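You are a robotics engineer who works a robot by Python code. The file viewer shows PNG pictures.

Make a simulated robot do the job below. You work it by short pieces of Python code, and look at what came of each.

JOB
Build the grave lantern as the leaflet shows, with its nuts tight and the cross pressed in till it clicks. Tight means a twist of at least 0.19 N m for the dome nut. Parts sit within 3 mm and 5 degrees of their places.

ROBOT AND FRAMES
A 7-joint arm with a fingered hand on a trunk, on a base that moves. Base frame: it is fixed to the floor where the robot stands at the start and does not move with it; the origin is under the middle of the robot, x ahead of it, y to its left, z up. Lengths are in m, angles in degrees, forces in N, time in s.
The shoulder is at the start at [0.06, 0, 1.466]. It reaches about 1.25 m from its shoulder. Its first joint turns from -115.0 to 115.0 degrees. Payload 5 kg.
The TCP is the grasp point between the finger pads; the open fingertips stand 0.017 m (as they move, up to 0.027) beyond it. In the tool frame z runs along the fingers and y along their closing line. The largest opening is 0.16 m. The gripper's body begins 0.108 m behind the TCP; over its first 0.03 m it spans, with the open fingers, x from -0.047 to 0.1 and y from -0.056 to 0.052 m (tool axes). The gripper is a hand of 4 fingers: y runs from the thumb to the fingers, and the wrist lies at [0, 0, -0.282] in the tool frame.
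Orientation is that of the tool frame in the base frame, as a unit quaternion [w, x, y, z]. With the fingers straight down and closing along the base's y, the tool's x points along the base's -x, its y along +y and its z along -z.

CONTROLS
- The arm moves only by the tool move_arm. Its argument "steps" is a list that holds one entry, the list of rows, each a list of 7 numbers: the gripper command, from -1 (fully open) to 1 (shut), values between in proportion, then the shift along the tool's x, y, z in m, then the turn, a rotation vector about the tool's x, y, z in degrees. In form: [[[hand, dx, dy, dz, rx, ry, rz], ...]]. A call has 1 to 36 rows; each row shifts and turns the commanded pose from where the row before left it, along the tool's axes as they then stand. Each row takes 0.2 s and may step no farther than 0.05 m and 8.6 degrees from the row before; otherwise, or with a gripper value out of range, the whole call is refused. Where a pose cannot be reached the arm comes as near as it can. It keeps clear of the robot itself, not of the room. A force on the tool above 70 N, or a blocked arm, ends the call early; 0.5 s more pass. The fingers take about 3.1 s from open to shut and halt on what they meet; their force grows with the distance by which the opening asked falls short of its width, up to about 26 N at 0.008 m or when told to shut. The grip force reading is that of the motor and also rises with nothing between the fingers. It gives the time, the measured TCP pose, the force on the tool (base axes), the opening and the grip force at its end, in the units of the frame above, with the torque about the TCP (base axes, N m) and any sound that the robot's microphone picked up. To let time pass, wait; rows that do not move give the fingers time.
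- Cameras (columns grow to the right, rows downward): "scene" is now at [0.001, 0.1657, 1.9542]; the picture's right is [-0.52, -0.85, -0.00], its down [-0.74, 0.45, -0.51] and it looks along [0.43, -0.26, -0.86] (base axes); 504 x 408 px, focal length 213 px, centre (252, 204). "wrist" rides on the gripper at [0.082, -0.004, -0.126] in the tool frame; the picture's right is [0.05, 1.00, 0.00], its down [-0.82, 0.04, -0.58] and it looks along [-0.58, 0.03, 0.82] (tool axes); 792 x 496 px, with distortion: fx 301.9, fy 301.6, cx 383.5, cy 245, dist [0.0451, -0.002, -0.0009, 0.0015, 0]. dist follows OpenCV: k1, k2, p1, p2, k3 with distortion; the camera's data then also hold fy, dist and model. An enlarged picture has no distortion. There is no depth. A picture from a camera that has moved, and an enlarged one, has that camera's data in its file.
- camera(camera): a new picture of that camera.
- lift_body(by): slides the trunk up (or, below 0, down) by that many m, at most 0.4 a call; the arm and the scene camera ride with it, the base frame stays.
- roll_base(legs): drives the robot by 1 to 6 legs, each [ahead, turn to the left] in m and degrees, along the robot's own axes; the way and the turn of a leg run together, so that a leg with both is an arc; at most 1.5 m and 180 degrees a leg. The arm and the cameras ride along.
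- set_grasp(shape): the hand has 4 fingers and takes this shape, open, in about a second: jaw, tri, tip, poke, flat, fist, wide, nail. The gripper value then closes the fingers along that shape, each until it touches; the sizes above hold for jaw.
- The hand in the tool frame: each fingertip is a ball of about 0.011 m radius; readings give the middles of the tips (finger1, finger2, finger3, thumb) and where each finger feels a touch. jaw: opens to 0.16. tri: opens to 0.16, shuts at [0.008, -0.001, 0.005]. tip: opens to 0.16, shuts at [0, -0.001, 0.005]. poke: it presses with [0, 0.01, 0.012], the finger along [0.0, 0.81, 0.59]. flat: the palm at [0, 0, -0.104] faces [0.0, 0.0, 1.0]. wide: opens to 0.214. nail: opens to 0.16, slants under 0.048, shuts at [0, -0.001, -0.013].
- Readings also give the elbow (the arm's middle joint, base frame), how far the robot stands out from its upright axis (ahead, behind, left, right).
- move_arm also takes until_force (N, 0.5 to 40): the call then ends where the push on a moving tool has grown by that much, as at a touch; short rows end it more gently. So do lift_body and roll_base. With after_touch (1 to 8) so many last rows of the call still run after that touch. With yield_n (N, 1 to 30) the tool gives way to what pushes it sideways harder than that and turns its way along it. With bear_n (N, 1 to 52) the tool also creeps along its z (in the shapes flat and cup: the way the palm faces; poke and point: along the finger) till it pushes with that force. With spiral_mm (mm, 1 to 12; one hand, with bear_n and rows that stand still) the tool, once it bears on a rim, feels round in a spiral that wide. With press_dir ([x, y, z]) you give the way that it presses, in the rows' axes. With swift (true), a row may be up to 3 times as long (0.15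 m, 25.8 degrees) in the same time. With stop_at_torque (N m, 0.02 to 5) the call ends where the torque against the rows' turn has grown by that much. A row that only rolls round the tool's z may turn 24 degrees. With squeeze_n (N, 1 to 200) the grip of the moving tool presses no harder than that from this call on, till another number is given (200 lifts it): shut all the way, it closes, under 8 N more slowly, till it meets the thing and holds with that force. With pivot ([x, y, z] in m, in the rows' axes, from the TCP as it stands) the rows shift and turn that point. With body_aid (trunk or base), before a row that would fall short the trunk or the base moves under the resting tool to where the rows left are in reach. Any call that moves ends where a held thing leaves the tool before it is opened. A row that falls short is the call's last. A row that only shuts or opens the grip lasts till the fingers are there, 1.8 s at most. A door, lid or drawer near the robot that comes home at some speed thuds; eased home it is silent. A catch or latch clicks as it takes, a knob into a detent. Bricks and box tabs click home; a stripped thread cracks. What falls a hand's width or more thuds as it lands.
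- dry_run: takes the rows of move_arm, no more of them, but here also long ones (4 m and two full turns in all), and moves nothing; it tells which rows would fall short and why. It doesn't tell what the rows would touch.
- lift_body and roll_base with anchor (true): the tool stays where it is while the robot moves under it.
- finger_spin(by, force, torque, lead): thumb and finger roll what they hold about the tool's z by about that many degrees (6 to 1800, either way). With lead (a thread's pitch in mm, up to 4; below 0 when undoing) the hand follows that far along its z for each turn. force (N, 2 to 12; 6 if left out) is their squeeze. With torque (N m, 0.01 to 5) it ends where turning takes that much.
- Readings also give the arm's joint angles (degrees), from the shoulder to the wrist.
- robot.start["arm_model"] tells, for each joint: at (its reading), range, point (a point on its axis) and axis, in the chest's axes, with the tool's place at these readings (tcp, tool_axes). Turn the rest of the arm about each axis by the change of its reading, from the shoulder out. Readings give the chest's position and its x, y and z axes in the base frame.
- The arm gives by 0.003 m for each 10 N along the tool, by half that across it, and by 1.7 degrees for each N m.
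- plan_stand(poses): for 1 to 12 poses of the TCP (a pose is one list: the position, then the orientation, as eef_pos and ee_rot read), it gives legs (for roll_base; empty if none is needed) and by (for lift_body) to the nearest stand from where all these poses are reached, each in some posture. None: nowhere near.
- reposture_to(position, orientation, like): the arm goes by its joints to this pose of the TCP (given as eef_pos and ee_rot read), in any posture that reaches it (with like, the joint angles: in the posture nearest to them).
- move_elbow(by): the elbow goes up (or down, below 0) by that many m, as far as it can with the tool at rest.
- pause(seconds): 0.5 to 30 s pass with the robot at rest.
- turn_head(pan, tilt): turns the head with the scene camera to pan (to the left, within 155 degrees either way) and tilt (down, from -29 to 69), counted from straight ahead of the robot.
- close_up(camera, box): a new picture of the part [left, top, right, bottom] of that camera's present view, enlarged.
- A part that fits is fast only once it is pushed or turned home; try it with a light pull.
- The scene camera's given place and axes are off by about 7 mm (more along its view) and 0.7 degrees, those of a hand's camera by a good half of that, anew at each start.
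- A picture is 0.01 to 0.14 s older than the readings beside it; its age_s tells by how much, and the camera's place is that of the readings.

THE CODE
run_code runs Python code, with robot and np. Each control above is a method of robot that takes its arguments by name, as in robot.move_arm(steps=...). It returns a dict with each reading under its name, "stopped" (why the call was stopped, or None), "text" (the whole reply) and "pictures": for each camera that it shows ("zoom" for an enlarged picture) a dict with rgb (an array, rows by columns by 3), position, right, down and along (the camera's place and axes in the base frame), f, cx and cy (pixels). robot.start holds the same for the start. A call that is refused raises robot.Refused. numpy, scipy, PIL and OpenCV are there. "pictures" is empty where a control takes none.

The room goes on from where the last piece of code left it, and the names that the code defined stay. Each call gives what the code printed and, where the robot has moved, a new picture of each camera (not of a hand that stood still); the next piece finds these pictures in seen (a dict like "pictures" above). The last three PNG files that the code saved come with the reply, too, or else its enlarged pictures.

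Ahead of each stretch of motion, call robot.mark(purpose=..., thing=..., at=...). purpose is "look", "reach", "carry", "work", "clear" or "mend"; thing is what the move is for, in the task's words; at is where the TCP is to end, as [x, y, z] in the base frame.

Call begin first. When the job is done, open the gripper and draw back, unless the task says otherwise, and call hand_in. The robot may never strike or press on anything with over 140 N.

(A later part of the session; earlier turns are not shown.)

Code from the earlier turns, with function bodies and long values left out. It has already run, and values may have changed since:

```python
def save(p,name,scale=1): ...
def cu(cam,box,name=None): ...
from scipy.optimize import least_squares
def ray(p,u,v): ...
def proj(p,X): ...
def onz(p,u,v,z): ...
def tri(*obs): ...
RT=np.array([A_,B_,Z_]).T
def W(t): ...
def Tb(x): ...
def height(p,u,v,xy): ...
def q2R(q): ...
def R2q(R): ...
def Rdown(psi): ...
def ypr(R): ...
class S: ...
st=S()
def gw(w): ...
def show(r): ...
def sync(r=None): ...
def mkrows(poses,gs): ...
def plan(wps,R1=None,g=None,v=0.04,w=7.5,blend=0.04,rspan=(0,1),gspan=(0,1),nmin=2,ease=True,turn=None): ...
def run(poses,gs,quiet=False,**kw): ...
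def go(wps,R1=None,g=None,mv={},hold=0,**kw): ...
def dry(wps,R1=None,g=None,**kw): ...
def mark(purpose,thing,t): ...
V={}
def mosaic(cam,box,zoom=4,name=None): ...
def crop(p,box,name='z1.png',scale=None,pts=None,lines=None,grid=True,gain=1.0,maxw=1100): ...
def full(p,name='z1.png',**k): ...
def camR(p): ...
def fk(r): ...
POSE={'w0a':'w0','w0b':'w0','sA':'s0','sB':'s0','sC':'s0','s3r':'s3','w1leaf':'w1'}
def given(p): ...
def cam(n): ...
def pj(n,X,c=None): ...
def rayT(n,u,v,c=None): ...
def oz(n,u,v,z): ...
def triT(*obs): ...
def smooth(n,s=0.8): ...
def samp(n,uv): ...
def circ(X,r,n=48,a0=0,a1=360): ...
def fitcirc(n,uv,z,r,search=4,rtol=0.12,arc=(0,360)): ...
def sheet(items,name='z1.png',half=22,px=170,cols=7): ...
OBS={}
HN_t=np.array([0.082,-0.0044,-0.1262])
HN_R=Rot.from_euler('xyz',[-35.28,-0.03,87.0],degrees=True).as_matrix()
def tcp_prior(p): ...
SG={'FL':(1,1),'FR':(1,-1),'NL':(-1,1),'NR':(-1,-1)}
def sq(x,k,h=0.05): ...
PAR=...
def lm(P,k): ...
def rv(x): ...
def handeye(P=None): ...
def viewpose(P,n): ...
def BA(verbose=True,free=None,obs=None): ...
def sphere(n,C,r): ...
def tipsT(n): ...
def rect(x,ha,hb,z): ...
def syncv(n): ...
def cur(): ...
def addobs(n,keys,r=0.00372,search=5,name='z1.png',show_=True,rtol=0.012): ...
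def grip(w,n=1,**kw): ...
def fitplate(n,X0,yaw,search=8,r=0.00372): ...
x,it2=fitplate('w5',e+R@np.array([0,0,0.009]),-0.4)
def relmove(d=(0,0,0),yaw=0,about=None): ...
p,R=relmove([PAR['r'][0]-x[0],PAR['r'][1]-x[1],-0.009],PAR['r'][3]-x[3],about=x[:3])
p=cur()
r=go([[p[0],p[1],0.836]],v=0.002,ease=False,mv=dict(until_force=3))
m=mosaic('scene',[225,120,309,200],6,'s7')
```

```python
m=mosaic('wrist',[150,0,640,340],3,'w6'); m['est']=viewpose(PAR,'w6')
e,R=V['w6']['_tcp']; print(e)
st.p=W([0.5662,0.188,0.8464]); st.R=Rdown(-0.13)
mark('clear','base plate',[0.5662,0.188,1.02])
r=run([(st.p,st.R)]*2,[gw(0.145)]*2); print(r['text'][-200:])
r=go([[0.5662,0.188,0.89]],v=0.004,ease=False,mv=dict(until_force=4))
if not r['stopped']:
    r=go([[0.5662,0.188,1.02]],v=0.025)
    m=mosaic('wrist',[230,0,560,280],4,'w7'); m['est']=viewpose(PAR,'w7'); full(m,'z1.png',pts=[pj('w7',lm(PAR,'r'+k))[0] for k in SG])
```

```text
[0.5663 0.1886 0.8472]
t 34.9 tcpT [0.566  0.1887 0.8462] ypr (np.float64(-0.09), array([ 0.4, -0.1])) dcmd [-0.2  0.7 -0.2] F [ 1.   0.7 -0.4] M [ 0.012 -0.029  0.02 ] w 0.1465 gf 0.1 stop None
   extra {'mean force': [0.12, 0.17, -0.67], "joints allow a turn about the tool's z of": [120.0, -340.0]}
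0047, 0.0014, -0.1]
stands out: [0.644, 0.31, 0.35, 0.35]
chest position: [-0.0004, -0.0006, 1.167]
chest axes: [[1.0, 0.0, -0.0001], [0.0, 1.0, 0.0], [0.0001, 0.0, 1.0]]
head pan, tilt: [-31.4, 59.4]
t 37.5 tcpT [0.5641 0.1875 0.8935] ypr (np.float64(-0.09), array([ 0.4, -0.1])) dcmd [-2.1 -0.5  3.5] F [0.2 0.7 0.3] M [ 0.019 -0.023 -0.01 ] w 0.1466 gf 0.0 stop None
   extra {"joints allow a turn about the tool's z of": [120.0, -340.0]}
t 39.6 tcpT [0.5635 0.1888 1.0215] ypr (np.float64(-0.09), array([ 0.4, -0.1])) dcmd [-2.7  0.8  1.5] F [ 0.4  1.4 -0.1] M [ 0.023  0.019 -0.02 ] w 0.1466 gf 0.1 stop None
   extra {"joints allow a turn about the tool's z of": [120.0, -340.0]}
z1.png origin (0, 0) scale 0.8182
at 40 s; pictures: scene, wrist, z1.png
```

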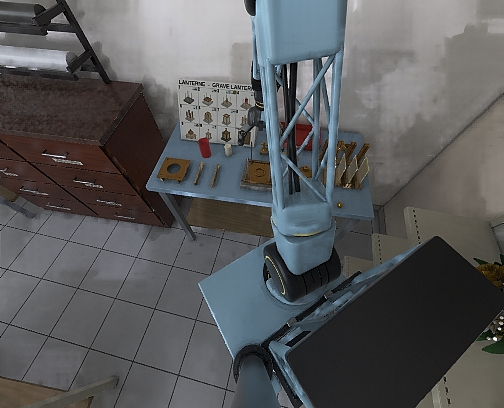

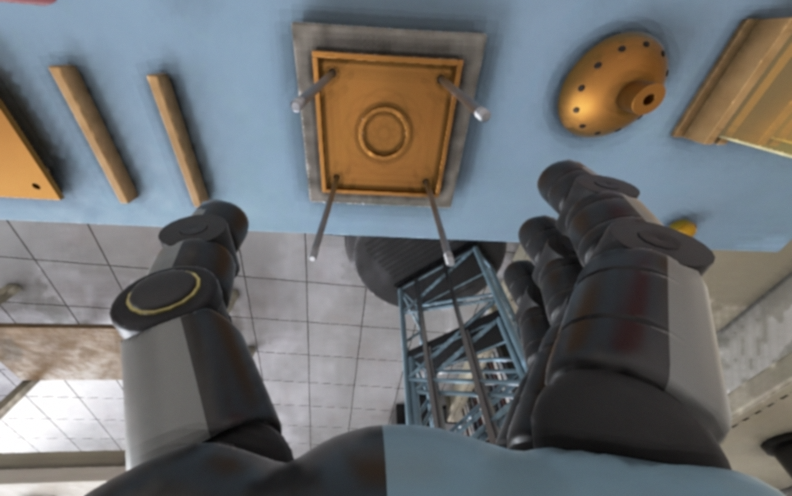

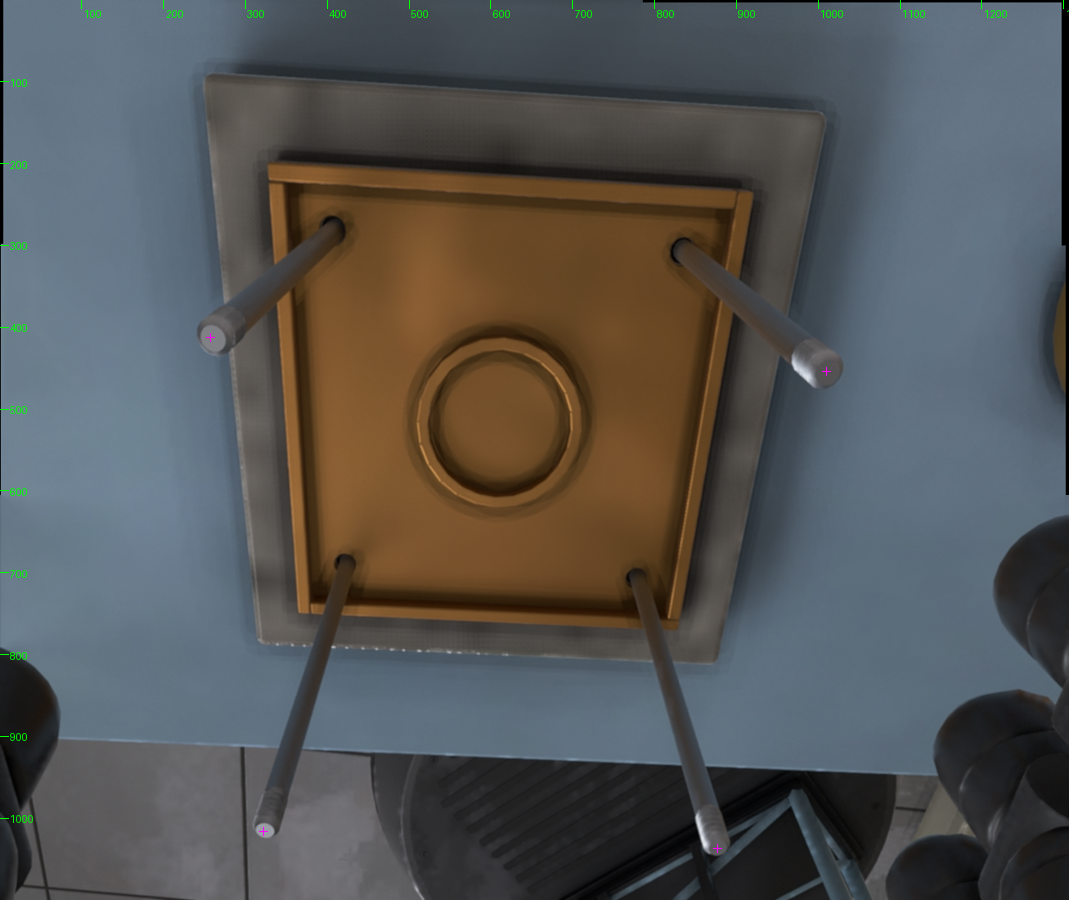

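```python
it=addobs('w7',['rFL','rFR','rNL','rNR'],search=4,show_=False); BA(verbose=False); print(PAR['r'],PAR['hw'],V['w7']['_tcp'][0])
def fitsq(n,pts,h,x0):
    f=lambda x:np.concatenate([pj(n,sq(x,k,h))[0]-uv for k,uv in pts.items()])
    r=least_squares(f,x0,x_scale=[1e-3]*3+[1]); return r.x,np.round(r.fun,1)
s=0.8182
print('rim',fitsq('w7',{'FL':np.array((268,164))/s,'FR':np.array((753,191))/s,'NL':np.array((298,613))/s,'NR':np.array((678,629))/s},0.066,[.567,.189,.835,0]))
for k,a,b in [('FL',(204,74),(616,514)),('FR',(827,112),(814,536)),('NL',(256,643),(581,673)),('NR',(717,663),(796,697))]:
    print('plinth',k,triT(('w7',a[0]/s,a[1]/s),('s2',b[0]/1.0185,b[1]/1.0185)))
# leaflet corners from two trunk heights
z1m=dict(cu('scene',[185,120,265,185])); 
for k,uv in {'BL':(222,393),'BR':(666,442)}.items(): print(k,oz('s2',uv[0]/1.0185,uv[1]/1.0185,0.798))
sS=dict(robot.start['pictures']['scene'],cam='scene'); V['sS']=sS; POSE['sS']='s0'; sS['est']=viewpose(PAR,'sS')
for k,a,b in [('TL',(37,44),(193,21)),('TR',(456,90),(698,67))]:
    print(k,triT(('sS',252+(a[0]-421.5)/6.278,204+(a[1]-527.3)/6.278),('s2',b[0]/1.0185,b[1]/1.0185)))
print('cup',triT(('sC',701/2,288/2),('s3r',480/1.6667,163/1.6667)), oz('sC',701/2,288/2,0.82))
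print('candle',triT(('sB',804/2,246/2),('s2',507/1.0185,435/1.0185)))
print('glass',triT(('sB',568/2,214/2),('s2',357/1.0185,408/1.0185)))
for a,b in [((493,281),(289,105)),((736,311),(543,133)),((858,326),(672,148))]: print('post',triT(('sC',a[0]/2,a[1]/2),('s3r',b[0]/1.6667,b[1]/1.6667)))
```

```text
[ 0.5672  0.1888  0.9771 -0.3419] [ 6.0834 -2.0043  0.1391 -0.1591 -0.2223  0.2975] [0.565  0.1884 1.0217]
rim (array([ 0.5671,  0.1895,  0.834 , -0.1667]), array([-1. , -1. , -0.4,  0.8,  1.7, -0.4,  0.1,  0.6]))
plinth FL (array([0.6521, 0.2733, 0.8211]), [0.34, 0.34])
plinth FR (array([0.6517, 0.1041, 0.823 ]), [0.12, 0.12])
plinth NL (array([0.4826, 0.2742, 0.8219]), [0.53, 0.53])
plinth NR (array([0.4834, 0.1044, 0.8243]), [0.62, 0.62])
BL [0.7655 0.6665 0.798 ]
BR [0.7667 0.2466 0.798 ]
TL (array([0.92  , 0.6674, 1.0564]), [0.2, 0.2])
TR (array([0.9154, 0.246 , 1.0595]), [0.01, 0.01])
cup (array([ 0.8463, -0.2696,  0.8069]), [0.47, 0.47]) [ 0.8356 -0.2645  0.82  ]
candle (array([0.702 , 0.377 , 0.8489]), [0.49, 0.49])
glass (array([0.677 , 0.4958, 0.8853]), [0.21, 0.21])
post (array([ 0.7299, -0.1215,  0.9335]), [0.16, 0.16])
post (array([ 0.7297, -0.2417,  0.9332]), [0.01, 0.01])
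post (array([ 0.7302, -0.3021,  0.9322]), [0.29, 0.29])
at 40 s; pictures: 170_zoom.png
```

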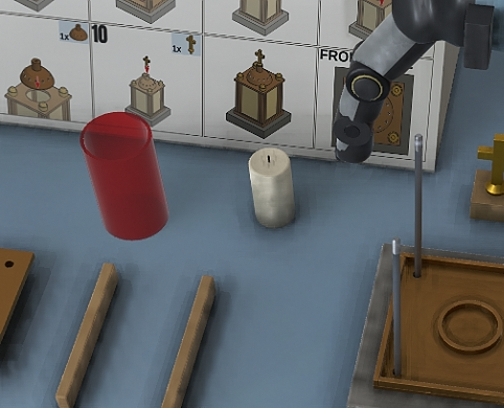

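```python
syncv('w7')
mark('reach','brass cup',[0.838,-0.266,0.93])
r=go([[0.838,-0.25,1.02],[0.838,-0.266,0.93]],Rdown(0),g=gw(0.066),blend=0.06,gspan=(0.15,0.9))
print(r['fingertips'],r['joint angles'])
m=mosaic('wrist',[120,60,660,440],4,'w8'); m['est']=viewpose(PAR,'w8'); full(m,'z1.png',maxw=1400)
```

```text
t 43.5 tcpT [ 0.8377 -0.2672  0.9291] ypr (np.float64(0.05), array([-0.15,  0.07])) dcmd [-0.3 -1.2 -0.9] F [ 0.1 -0.2 -0.7] M [ 0.014 -0.001 -0.03 ] w 0.0645 gf 0.1 stop None
   extra {"joints allow a turn about the tool's z of": [130.0, -260.0]}
[[0.0299, 0.0432, 0.0056], [-0.0009, 0.0424, 0.0058], [-0.0302, 0.0422, 0.0061], [0.0003, -0.0448, 0.0035]] [52.0, 56.5, -18.3, 66.3, 17.6, 59.9, 58.9]
z1.png origin (0, 0) scale 0.5988
at 44 s; pictures: scene, wrist, z1.png
```

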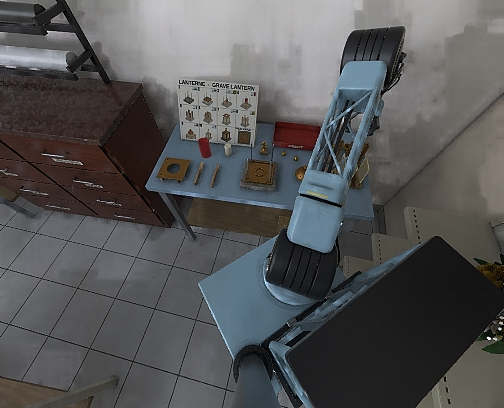

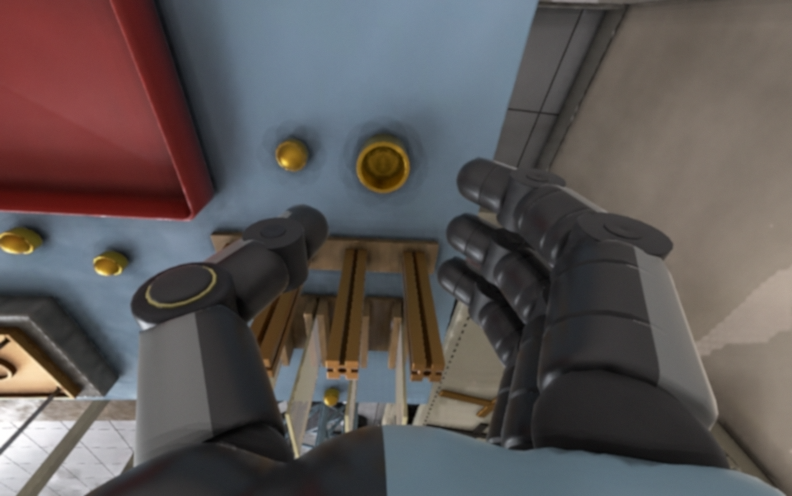

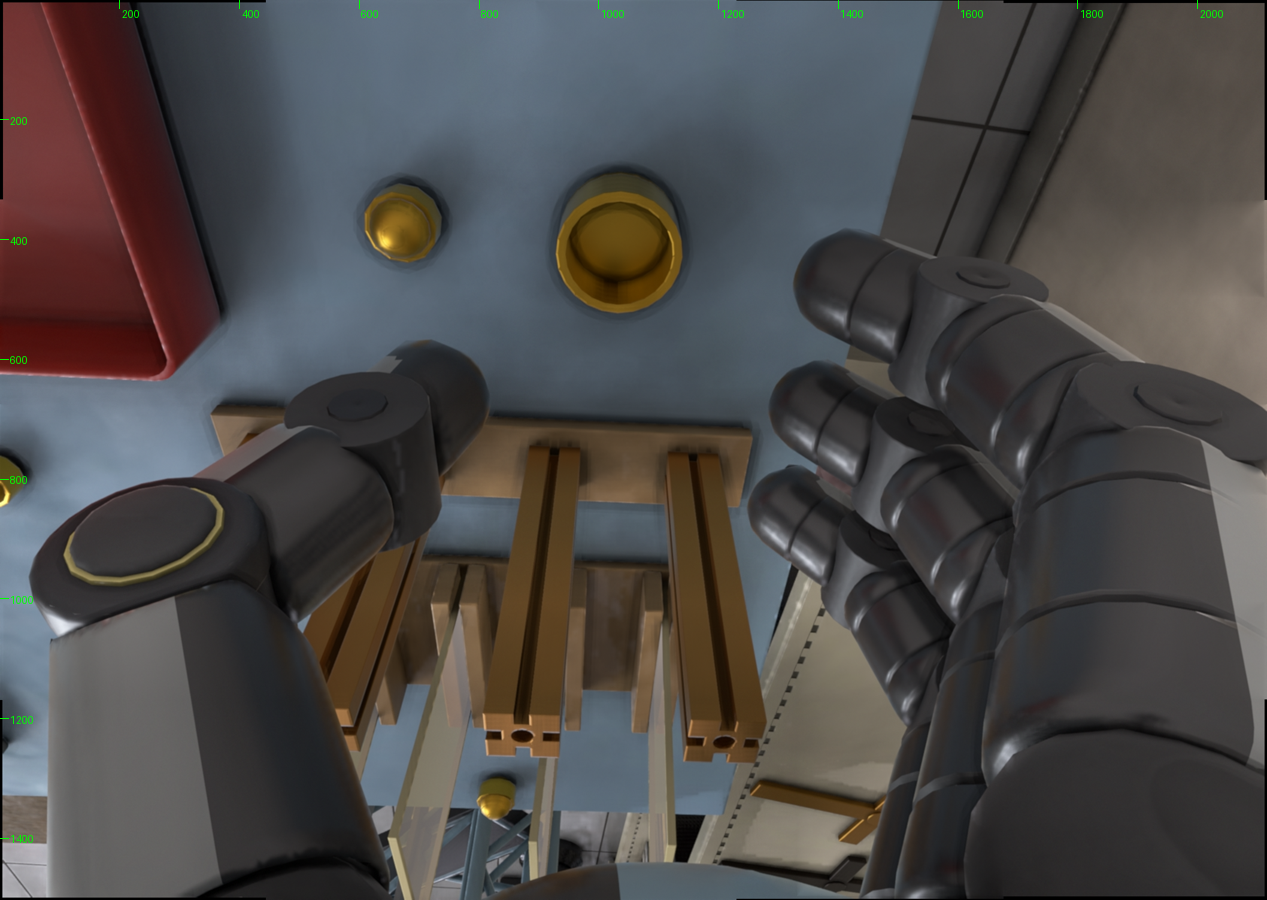

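```python
s=0.5988; it=[]
def fc(n,uv,z,r,lab='',**k):
    c,r_,L=fitcirc(n,np.array(uv,float),z,r,**k); it.append((n,f'{lab} {2000*r_:.1f}',c,L)); return c
cw=fc('w8',np.array((619,252))/s,0.818,0.0215,'cup',search=4)
ci=fc('w8',np.array((619,251))/s,0.818,0.018,'cupin',search=4)
cs=fc('sC',(701/2,288/2),0.818,0.0215,'cup',search=3)
cs2=fc('s3r',(481/1.6667,163/1.6667),0.818,0.0215,'cup',search=3)
print('cup',triT(('w8',*cw),('sC',*cs),('s3r',*cs2)))
for k,a,b,c in [('p3',(522,736),(736,311),(543,133)),('p4',(723,742),(858,326),(672,148))]:
    ua=fc('w8',np.array(a)/s,0.933,0.0036,k,search=3); ub=fc('sC',np.array(b)/2,0.933,0.0036,k,search=2); uc=fc('s3r',np.array(c)/1.6667,0.933,0.0036,k,search=2)
    X,e_=triT(('w8',*ua),('sC',*ub),('s3r',*uc)); print(k,X,e_)
    PAR[k]=X; OBS['w8',k]=ua; OBS['sC',k]=ub; OBS['s3r',k]=uc
sheet(it,px=200,cols=5)
BA(verbose=False); print({k:PAR[k] for k in ('hw','r','p3','p4','v_w8')})
X,e_=triT(('w8',*cw),('sC',*cs),('s3r',*cs2)); print('cup',X,e_, V['w8']['_tcp'][0])
crop(V['w8'],[560,240,1200,560],'z2.png',scale=2,lines=[pj('w8',circ([X[0],X[1],z],0.0215)) for z in (X[2],0.796)])
```

```text
cup (array([ 0.8339, -0.2644,  0.8182]), [1.17, 0.51, 0.67])
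p3 [ 0.7295 -0.242   0.933 ] [0.23, 0.14, 0.29]
p4 [ 0.729  -0.3019  0.9331] [0.25, 0.17, 0.26]
{'hw': array([ 5.9767, -2.    ,  0.1157, -0.1595, -0.2215,  0.29  ]), 'r': array([ 0.5671,  0.1888,  0.9771, -0.3349]), 'p3': array([ 0.7296, -0.2419,  0.9331]), 'p4': array([ 0.7291, -0.3017,  0.9331]), 'v_w8': array([ 0.0136, -0.0615,  0.0314, -0.0004,  0.0006,  0.0011])}
cup [ 0.8339 -0.2642  0.8183] [1.42, 0.5, 0.92] [ 0.8383 -0.2676  0.9293]
z2.png origin (560, 240) scale 2
at 44 s; pictures: z1.png, z2.png
```

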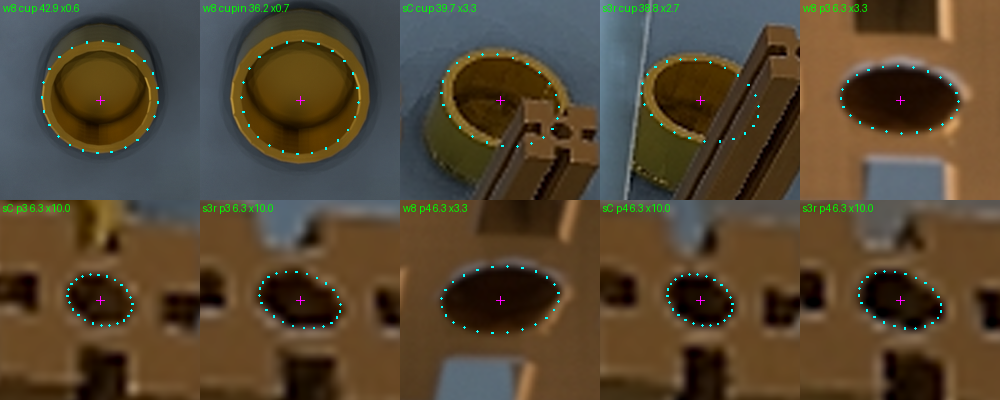

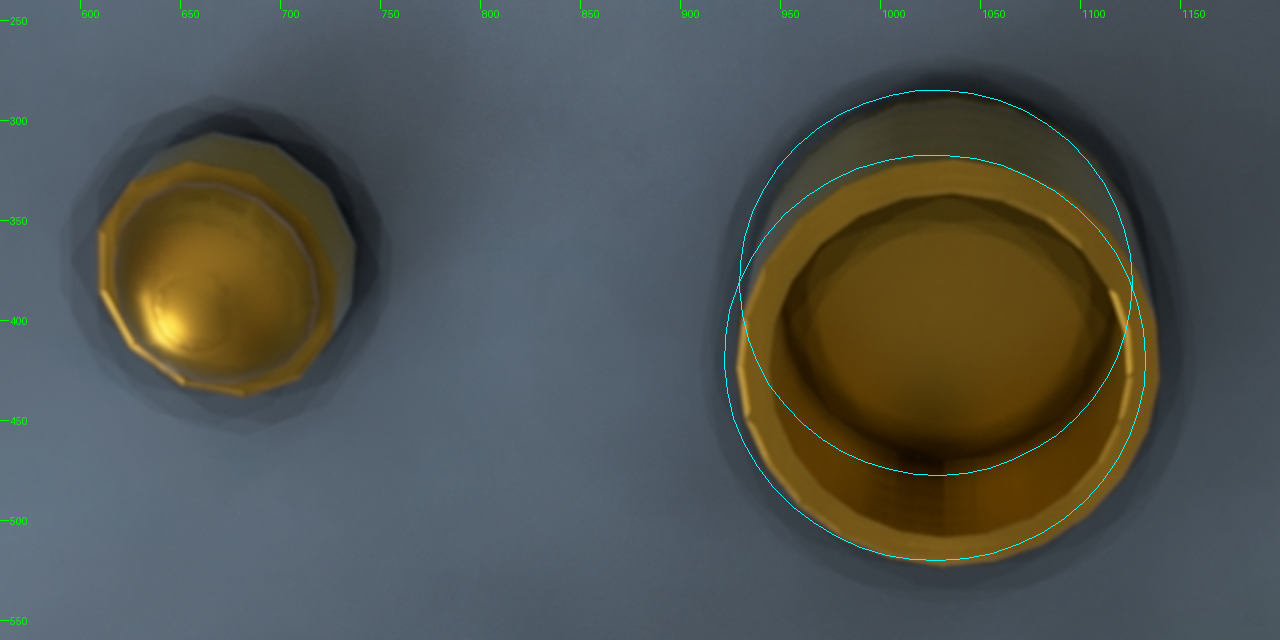

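```python
print(triT(('w8',*cw),('sC',*(cs+(-1.8,-1.5)))), oz('w8',*cw,0.818))
cupX=oz('w8',*cw,0.8185)
syncv('w8')
tg=[cupX[0],cupX[1]-0.001,0.816]
mark('reach','brass cup',tg)
go([[tg[0],tg[1],0.90],[tg[0],tg[1],0.832]],Rdown(0),g=gw(0.062),v=0.025)
r=go([tg],v=0.002,ease=False,mv=dict(until_force=2.5))
print(r['fingertips'])
m=mosaic('wrist',[220,130,540,330],4,'w9'); m['est']=viewpose(PAR,'w9'); print(V['w9']['_tcp'][0])
full(m,'z1.png',lines=[sphere('w9',t,0.011) for t in tipsT('w9')]+[pj('w9',circ([cupX[0],cupX[1],z],0.0215)) for z in (0.8185,0.7965)])
```

```text
(array([ 0.8346, -0.2635,  0.8194]), [2.11, 2.11]) [ 0.8334 -0.2656  0.818 ]
t 45.2 tcpT [ 0.8308 -0.265   0.8332] ypr (np.float64(-0.09), array([-0.15,  0.07])) dcmd [-2.8  1.5  1.2] F [-0.6 -0.4 -0.3] M [0.022 0.005 0.   ] w 0.0629 gf 0.1 stop None
   extra {"joints allow a turn about the tool's z of": [130.0, -270.0]}
t 47.6 tcpT [ 0.8326 -0.2653  0.8185] ypr (np.float64(0.05), array([0., 0.])) dcmd [-1.   1.3  2.5] F [-0.3 -0.6  0.4] M [-0.023 -0.019 -0.02 ] w 0.0629 gf 0.0 stop stopped in row 9: the force on the tool changed by as much as was asked; the commanded pose now lies on the row's line, as far along as the tool got
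   extra {'touch': [[0.0312, 0.0418, 0.0191], None, None, None], "joints allow a turn about the tool's z of": [130.0, -270.0], 'stopped in row 9': "the force on the tool changed by as much as was asked; the commanded pose now lies on the row's line, as far along as the tool got"}
[[0.0305, 0.0419, 0.0061], [-0.0004, 0.0418, 0.0061], [-0.03, 0.0422, 0.006], [0.0003, -0.0448, 0.0035]]
[ 0.8337 -0.266   0.8186]
z1.png origin (0, 0) scale 0.8668
at 48 s; pictures: scene, wrist, z1.png
```

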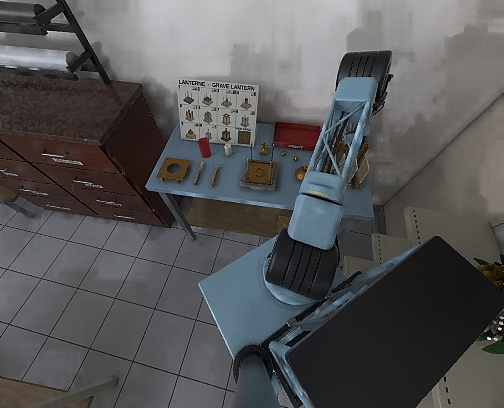

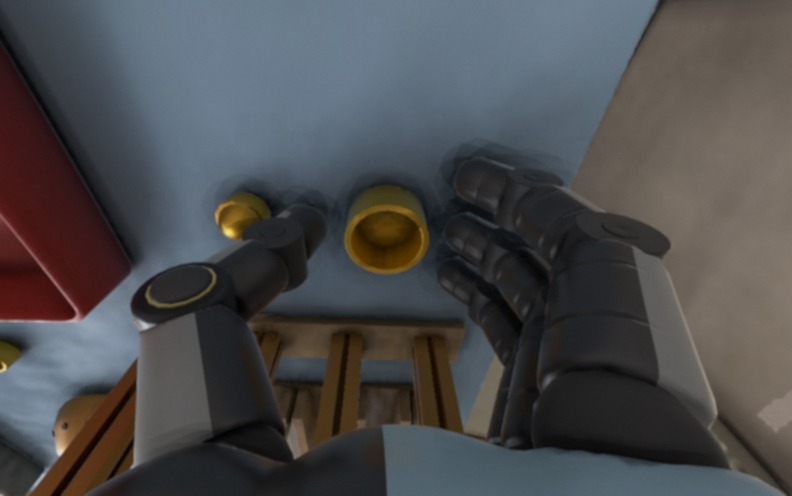

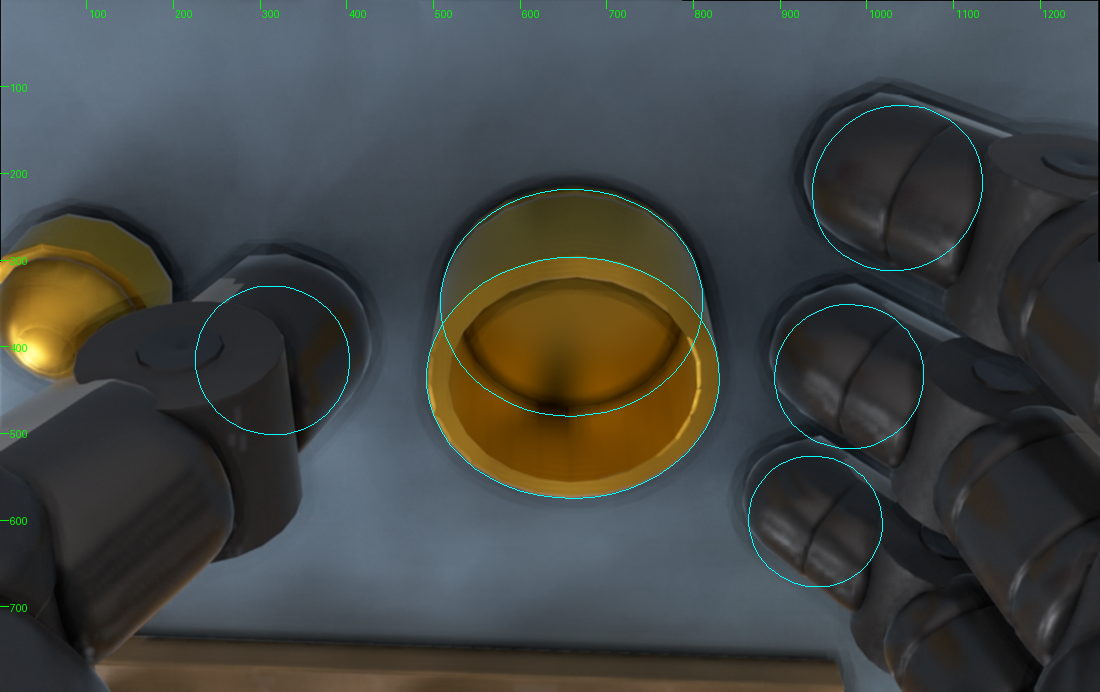

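```python
HN_t_prior=HN_t.copy()
def handeye(P=None):
    P=P or PAR; return HN_t+np.array([P['hw'][0],P['hw'][1],-3.2+0.1*P['hw'][2]])/1000, rv(P['hw'][3:])@HN_R
for k in ('r','b','t','dome','p3','p4'): PAR[k][2]+=0.0033
BA(verbose=False); print({k:PAR[k] for k in ('hw','hs','r','b','t','dome','p3')})
cupX=oz('w9',*fitcirc('w9',np.array((573,378))/0.8668,0.8218,0.0215,search=3,rtol=0.02)[0],0.8218); print(cupX,V['w9']['_tcp'][0])
syncv('w9')
p=np.array([cupX[0],cupX[1]+0.0005,0.8222])
mark('reach','brass cup',p)
r=run([(W(p),st.R)]*5,[gw(0.056),gw(0.033),gw(0.033),gw(0.033),gw(0.033)],squeeze_n=10); print(r['fingertips'])
```

```text
{'hw': array([ 5.9644, -1.9661,  0.0696, -0.1596, -0.2209,  0.2925]), 'hs': array([ 0.5949,  5.8525,  3.6379, -0.3242, -0.2504, -0.5454]), 'r': array([ 0.5671,  0.1888,  0.9805, -0.3374]), 'b': array([ 0.5336,  0.4539,  0.8221, -0.3377]), 't': array([ 0.5345,  0.6238,  0.8241, -0.3041]), 'dome': array([ 0.6097, -0.0328,  0.8635]), 'p3': array([ 0.7295, -0.2419,  0.9364])}
[ 0.8337 -0.2656  0.8218] [ 0.8337 -0.266   0.8186]
t 49.4 tcpT [ 0.8328 -0.2641  0.8211] ypr (np.float64(-0.1), array([0., 0.])) dcmd [-0.9  1.  -1.1] F [0.3 0.9 0.2] M [-0.032  0.038  0.01 ] w 0.0355 gf 10.5 stop None
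   extra {'mean force': [0.12, 0.34, 0.36], 'touch': [None, [0.0012, 0.0244, 0.0074], None, [0.0002, -0.0188, 0.0046]], "joints allow a turn about the tool's z of": [130.0, -270.0]}
[[0.0297, 0.0244, 0.0052], [0.0001, 0.0322, 0.0073], [-0.0303, 0.0238, 0.0054], [-0.0003, -0.0288, 0.0033]]
at 49 s; pictures: scene, wrist
```

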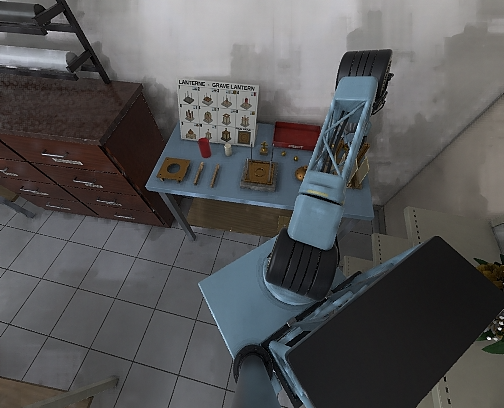

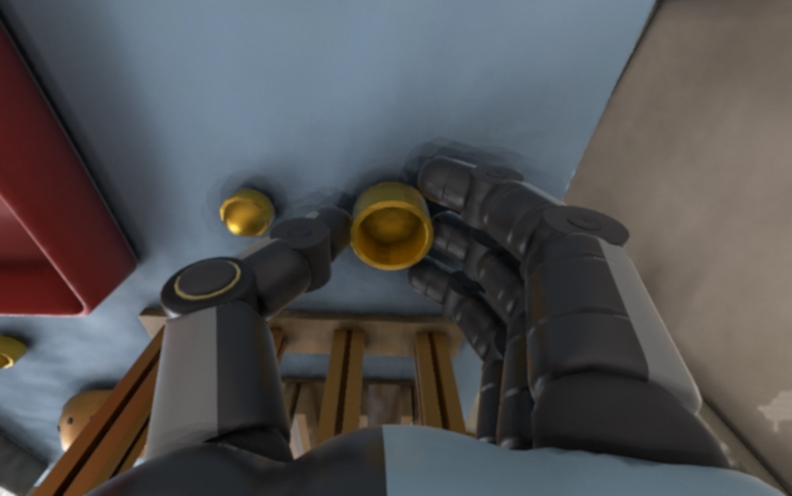

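```python
mark('carry','brass cup',[0.5671,0.1915,1.008])
r=go([[0.8337,-0.265,1.02],[0.5671,0.1915,1.03],[0.5671,0.1915,1.008]],Rdown(-0.33),blend=[0.07,0.03])
m=mosaic('wrist',[240,40,540,310],4,'w10'); m['est']=viewpose(PAR,'w10'); print(V['w10']['_tcp'][0])
full(m,'z1.png',pts=[pj('w10',lm(PAR,'r'+k))[0] for k in SG])
```

```text
t 53.9 tcpT [0.5653 0.193  1.0098] ypr (np.float64(-0.46), array([ 0.08, -0.22])) dcmd [-1.8  1.5  1.8] F [-0.4 -0.2  0. ] M [ 0.019 -0.023 -0.01 ] w 0.0347 gf 6.0 stop None
   extra {'touch': [None, [0.0019, 0.0245, 0.0067], None, [0.0, -0.0198, 0.0042]], "joints allow a turn about the tool's z of": [120.0, -340.0]}
[0.5656 0.1926 1.009 ]
z1.png origin (0, 0) scale 0.8419
at 54 s; pictures: scene, wrist, z1.png
```

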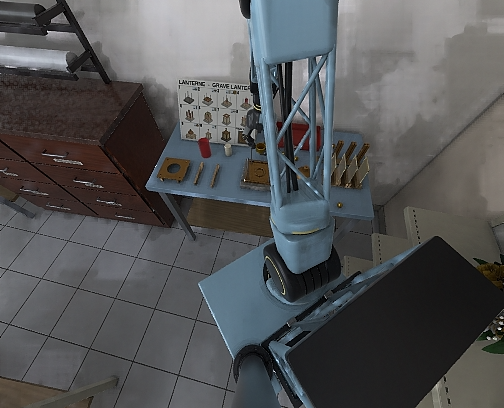

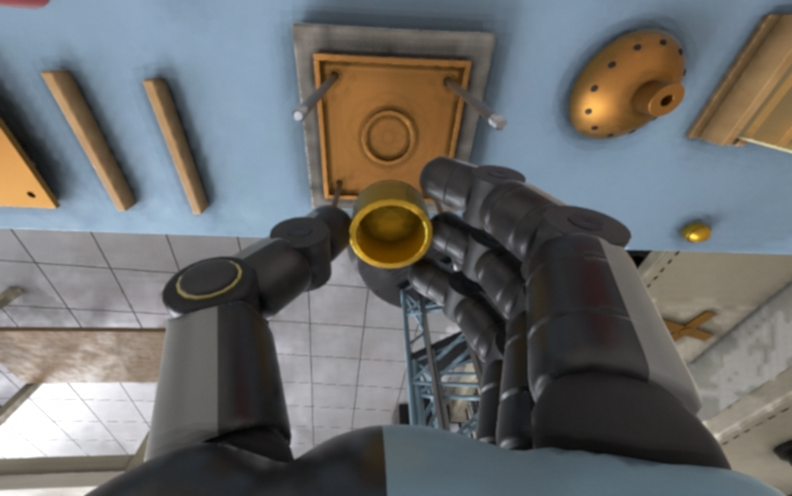

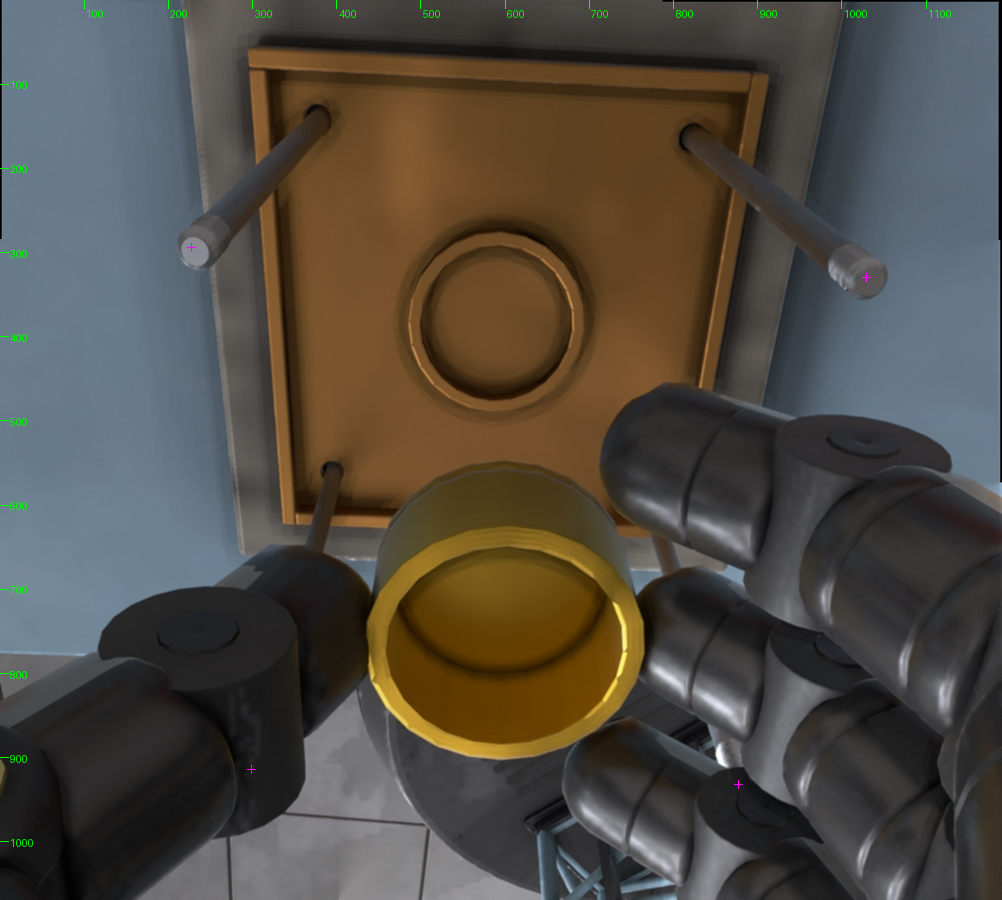

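```python
def edgefit(curves,x0,scale,searches=(8,5,3,2),prior=None,verbose=True):
    x=np.array(x0,float); scale=np.array(scale,float)
    for S_ in searches:
        meas=[]
        for n,P in curves(x):
            uv=pj(n,P); T=np.gradient(uv,axis=0); T/=np.linalg.norm(T,axis=1)[:,None]+1e-9; N=np.stack([T[:,1],-T[:,0]],1)
            o=np.arange(-S_-1,S_+1.01,0.25)
            prof=np.mean([samp(n,uv[:,None]+N[:,None]*o[None,:,None]+T[:,None]*k) for k in (-2,-1,0,1,2)],0)
            g=np.linalg.norm(prof[:,8:]-prof[:,:-8],axis=2); oo=o[4:-4]
            j=np.argmax(g*np.exp(-0.5*(oo/(1.2*S_))**2),1); gm=g[np.arange(len(j)),j]
            H,Wd=V[n]['rgb'].shape[:2]; ins=(uv[:,0]>S_)&(uv[:,0]<Wd-S_)&(uv[:,1]>S_)&(uv[:,1]<H-S_)
            wt=np.clip((gm-2)/8,0,1)*(j>0)*(j<len(oo)-1)*ins
            meas.append((uv+N*oo[j][:,None],N,wt))
        def f(y):
            y=y*scale; res=[((pj(n,P)-m[0])*m[1]).sum(1)*m[2] for (n,P),m in zip(curves(y),meas)]
            if prior is not None: res.append((y-np.array(x0))/np.array(prior))
            return np.concatenate(res)
        r=least_squares(f,x/scale,loss='cauchy',f_scale=max(0.7,S_/4)); x=r.x*scale
    if verbose: print('fit',x,'med res %.2f'%np.median(np.abs(r.fun)),'sd',np.sqrt(np.diag(np.linalg.pinv(r.jac.T@r.jac)))*scale)
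    return x
def overlay(n,curves,name='z1.png',pad=40,extra=[],**k):
    L=[pj(m,P) for m,P in curves if m==n]+list(extra); A=np.concatenate(L); H,Wd=V[n]['rgb'].shape[:2]
    box=[max(0,A[:,0].min()-pad),max(0,A[:,1].min()-pad),min(Wd,A[:,0].max()+pad),min(H,A[:,1].max()+pad)]
    return crop(V[n],box,name,lines=L,**k)
def seg(P,Q,n=20): return np.array(P)+np.linspace(0,1,n)[:,None]*(np.array(Q)-np.array(P))
def body(x,P): return np.array(x[:3])+np.asarray(P)@rv([x[3],x[4],0]).T
it=addobs('w10',['rFL','rFR'],search=6,show_=False); BA(verbose=False)
e,R=V['w10']['_tcp']; print(e,ypr(RT@R))
ringc=lambda x,n='w10':[(n,circ(x[:3],x[3])),(n,circ(x[:3],x[4]))]
xr=edgefit(ringc,[.5671,.189,.8363,.0228,.0258],[1e-3]*5,prior=[1,1,1e-5,1,1])
cupc=lambda x,n='w10':[(n,body(x,circ([0,0,0],.0215))),(n,body(x,circ([0,0,0],.0181))),(n,body(x,circ([0,0,-.022],.0215,24,-60,60)))]
xc=edgefit(cupc,np.r_[e+R@np.array([0.001,0.0025,0]),0,0],[1e-3]*3+[1,1],searches=(12,8,4,2))
print('cup in tool',R.T@(xc[:3]-e),'bottom',body(xc,[0,0,-.022]))
overlay('w10',ringc(xr)+cupc(xc))
```

```text
[0.5659 0.1931 1.0081] (np.float64(-0.54), array([ 0.09, -0.18]))
fit [0.5665 0.1895 0.8363 0.0221 0.0255] med res 0.23 sd [0. 0. 0. 0. 0.]
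fit [ 0.5671  0.1913  1.0079  0.2262 -0.5286] med res 0.25 sd [0.0001 0.     0.0001 0.1911 0.1325]
cup in tool [0.0012 0.0018 0.0002] bottom [0.5673 0.1914 0.9859]
z1.png origin (393, 236) scale 1.2748
at 54 s; pictures: z1.png
```

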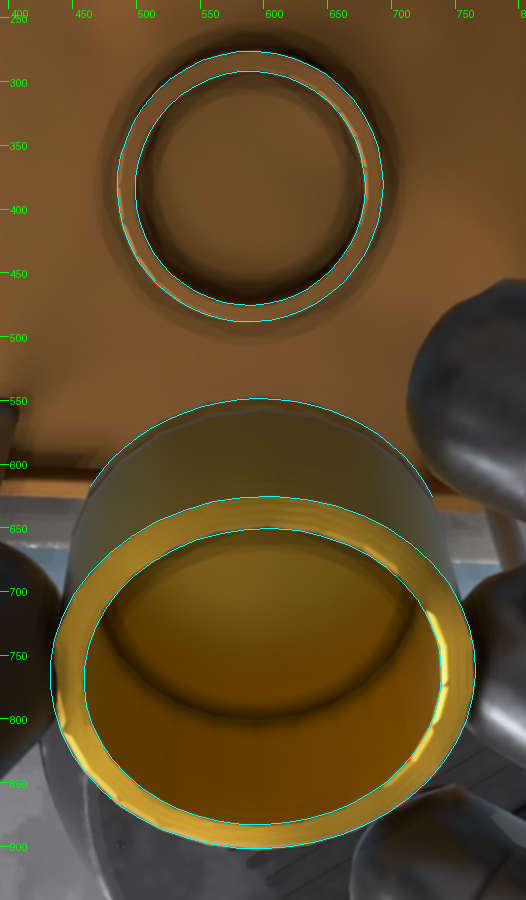

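```python
RING=np.array([0.5667,0.1894,0.8363])
syncv('w10')
cb=R.T@(body(xc,[0,0,-.022])-e); R1=Rdown(-0.33)
p=np.r_[RING[:2],0.8415]-(RT.T@R1)@cb; print(p)
mark('carry','brass cup',[p[0],p[1],0.8545])
r=go([[p[0],p[1],0.998],p],R1,v=0.005,ease=False,rspan=(0,0.1),mv=dict(until_force=3))
m=mosaic('wrist',[220,90,560,330],4,'w11'); m['est']=viewpose(PAR,'w11'); e,R=V['w11']['_tcp']; print(e,ypr(RT@R))
xc=edgefit(lambda x:cupc(x,'w11'),np.r_[e+R@np.array([0.0012,0.0018,0.0002]),0,0],[1e-3]*3+[1,1],searches=(8,4,2))
rimc=lambda x,n:[(n,circ(x[:3],.0221,30,-70,70)),(n,circ(x[:3],.0255,30,-80,80))]+[(n,seg(*rect(x,.066,.066,x[2]+.001)[i:i+2])[a:b]) for i,a,b in [(0,1,19),(1,1,6),(3,14,19)]]
xr=edgefit(lambda x:rimc(x,'w11'),np.r_[RING,-0.2],[1e-3]*3+[1],searches=(12,8,4,2))
print('cup bottom',body(xc,[0,0,-.022]))
overlay('w11',cupc(xc,'w11')+rimc(xr,'w11'))
```

```text
[0.5653 0.1911 0.8637]
t 60.1 tcpT [0.5658 0.1906 0.8629] ypr (np.float64(-0.1), array([0.1, 0.4])) dcmd [ 0.4 -0.4 -0.8] F [-0.  -0.3 -1.1] M [-0.006  0.008 -0.04 ] w 0.0347 gf 5.3 stop None
   extra {'touch': [None, [0.0022, 0.0244, 0.0087], None, [0.0, -0.0193, 0.0038]], "joints allow a turn about the tool's z of": [120.0, -340.0]}
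[0.5664 0.1902 0.8634] (np.float64(-0.11), array([-0.  ,  0.37]))
fit [ 0.5677  0.1884  0.8631  0.7694 -0.5233] med res 0.38 sd [0.0001 0.     0.0001 0.2021 0.1433]
fit [ 0.5672  0.1888  0.8371 -0.3483] med res 0.22 sd [0.0001 0.     0.0001 0.0645]
cup bottom [0.5679 0.1887 0.8411]
z1.png origin (99, 0) scale 0.919
at 60 s; pictures: scene, wrist, z1.png
```

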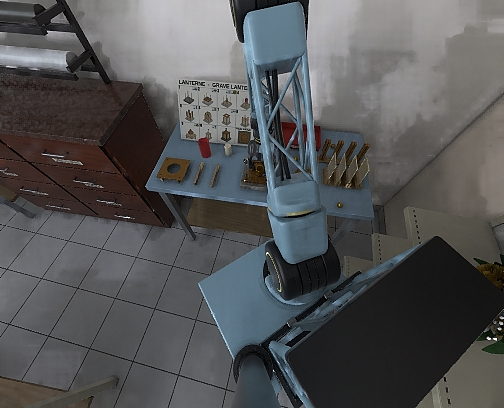

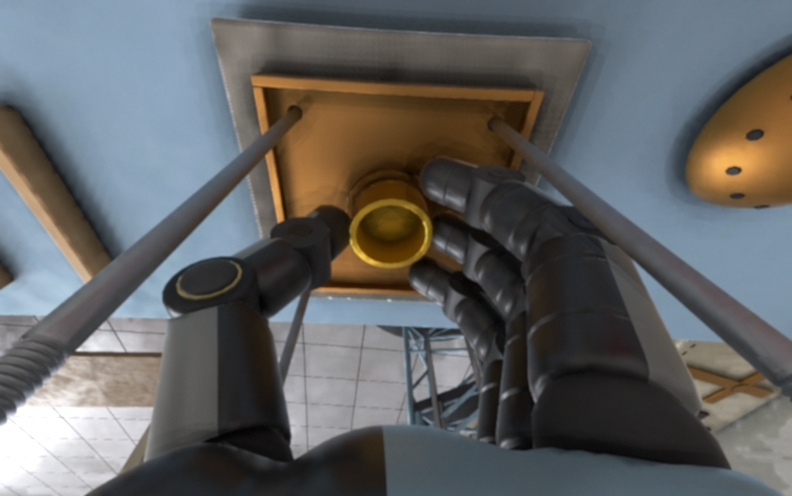

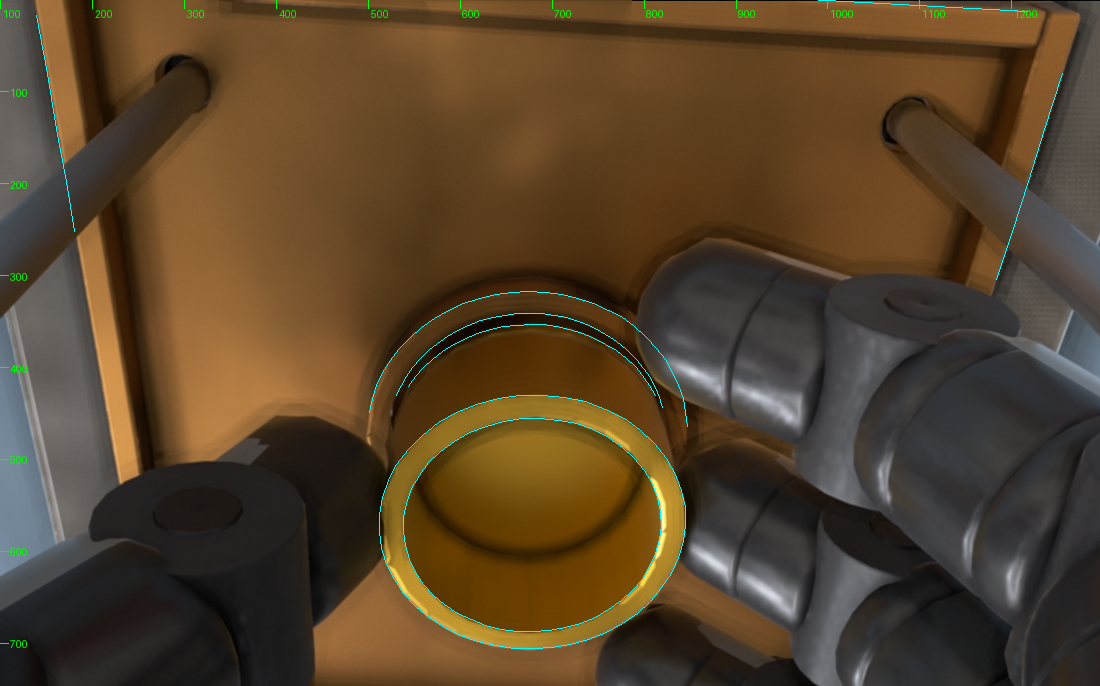

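```python
syncv('w11'); p=cur()+[-0.0007,0.0001,0]
r=go([p+[0,0,-0.001],p+[0,0,-0.013]],v=0.0015,ease=False,blend=0.0005,mv=dict(until_force=2.5))
m=mosaic('wrist',[220,70,560,310],4,'w12'); m['est']=viewpose(PAR,'w12'); e,R=V['w12']['_tcp']; print(e,ypr(RT@R))
xc=edgefit(lambda x:cupc(x,'w12')[:2],np.r_[e+R@np.array([0.0012,0.0018,0.0002]),0,0],[1e-3]*3+[1,1],searches=(8,4,2))
xr=edgefit(lambda x:rimc(x,'w12')[1:],np.r_[RING,-0.2],[1e-3]*3+[1],searches=(12,8,4,2))
print('cup bottom',body(xc,[0,0,-.022]))
overlay('w12',cupc(xc,'w12')+rimc(xr,'w12'))
```

```text
t 62.1 tcpT [0.5649 0.1911 0.8568] ypr (np.float64(0.01), array([-0.01,  0.36])) dcmd [-0.7  0.8  6.4] F [-0.3  0.3 -0.4] M [-0.014  0.001 -0.01 ] w 0.0345 gf 5.4 stop stopped in row 8: the force on the tool changed by as much as was asked; the commanded pose now lies on the row's line, as far along as the tool got
   extra {'touch': [None, [0.0018, 0.0235, 0.007], None, [0.0002, -0.0192, 0.0038]], "joints allow a turn about the tool's z of": [120.0, -340.0], 'stopped in row 8': "the force on the tool changed by as much as was asked; the commanded pose now lies on the row's line, as far along as the tool got"}
[0.5658 0.1917 0.857 ] (np.float64(-0.01), array([-0.01,  0.34]))
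fit [0.5668 0.1899 0.8564 0.3958 0.121 ] med res 0.26 sd [0.0001 0.     0.0002 0.2541 0.2427]
fit [ 0.5671  0.1901  0.8378 -0.0445] med res 0.50 sd [0.0001 0.0001 0.0002 0.05  ]
cup bottom [0.5668 0.19   0.8344]
z1.png origin (76, 0) scale 0.8821
at 62 s; pictures: scene, wrist, z1.png
```

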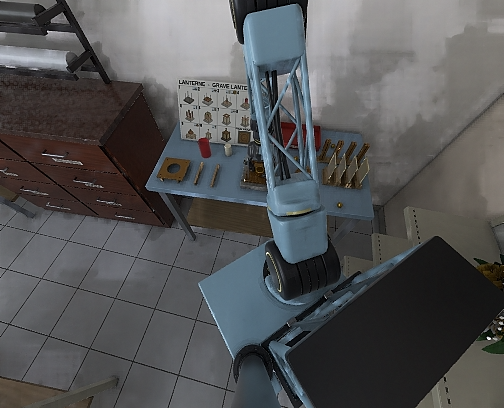

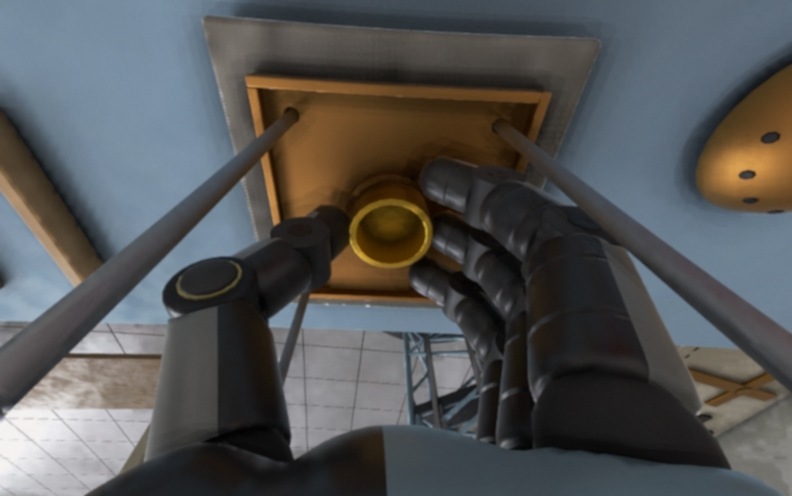

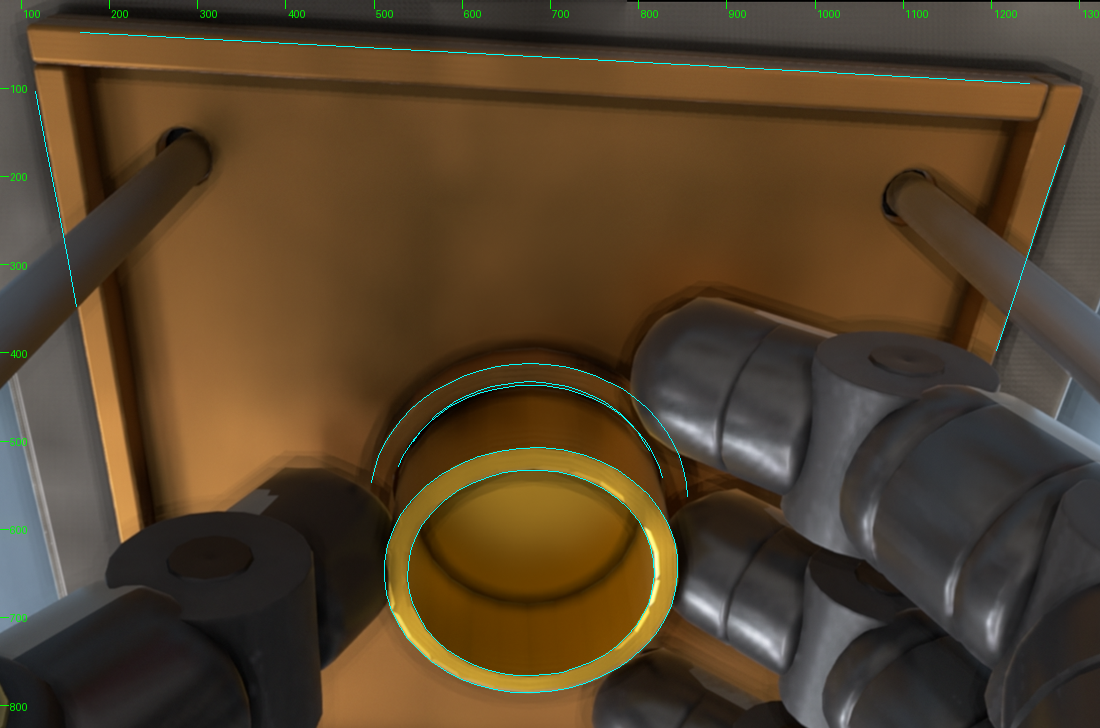

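```python
syncv('w12'); st.R=Rdown(-0.1); p=cur()
mark('clear','brass cup',[p[0],p[1],1.02])
run([(st.p,st.R)]*2,[gw(0.055)]*2)
r=go([[p[0]+0.0005,p[1],0.90]],v=0.005,ease=False,mv=dict(until_force=4))
if not r['stopped']:
    mark('reach','candle',[0.70,0.377,0.94])
    r=go([[p[0]+0.001,p[1],1.04],[0.69,0.377,1.04],[0.70,0.377,0.94]],Rdown(0),blend=[0.025,0.06],v=0.035,rspan=(0.4,1))
    m=mosaic('wrist',[120,60,792,400],4,'w13'); m['est']=viewpose(PAR,'w13'); e,R=V['w13']['_tcp']; print(e,ypr(RT@R))
    full(m,'z1.png',maxw=1500)
```

```text
t 63.7 tcpT [0.565  0.1911 0.8569] ypr (np.float64(0.05), array([0.1, 0.4])) dcmd [-0.8 -0.6 -0.1] F [-0.1  0.  -0.2] M [-0.021  0.009  0.01 ] w 0.0539 gf 0.0 stop None
   extra {'mean force': [0.05, 0.02, 0.04], "joints allow a turn about the tool's z of": [120.0, -340.0]}
t 65.9 tcpT [0.5668 0.1911 0.8998] ypr (np.float64(-0.1), array([0.1, 0.4])) dcmd [ 0.5 -0.6 -0.2] F [ 0.2 -0.7  0.2] M [ 0.028 -0.002  0.   ] w 0.0543 gf 0.1 stop None
   extra {"joints allow a turn about the tool's z of": [120.0, -340.0]}
t 69.4 tcpT [0.6989 0.3762 0.9394] ypr (np.float64(-0.2), array([-0.15,  0.07])) dcmd [-1.1 -0.8 -0.6] F [ 0.4 -0.2 -0.3] M [ 0.027 -0.016  0.01 ] w 0.0544 gf 0.0 stop None
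   extra {"joints allow a turn about the tool's z of": [90.0, -330.0]}
[0.6996 0.3755 0.94  ] (np.float64(-0.18), array([-0.11,  0.01]))
z1.png origin (0, 0) scale 0.578
at 69 s; pictures: scene, wrist, z1.png
```

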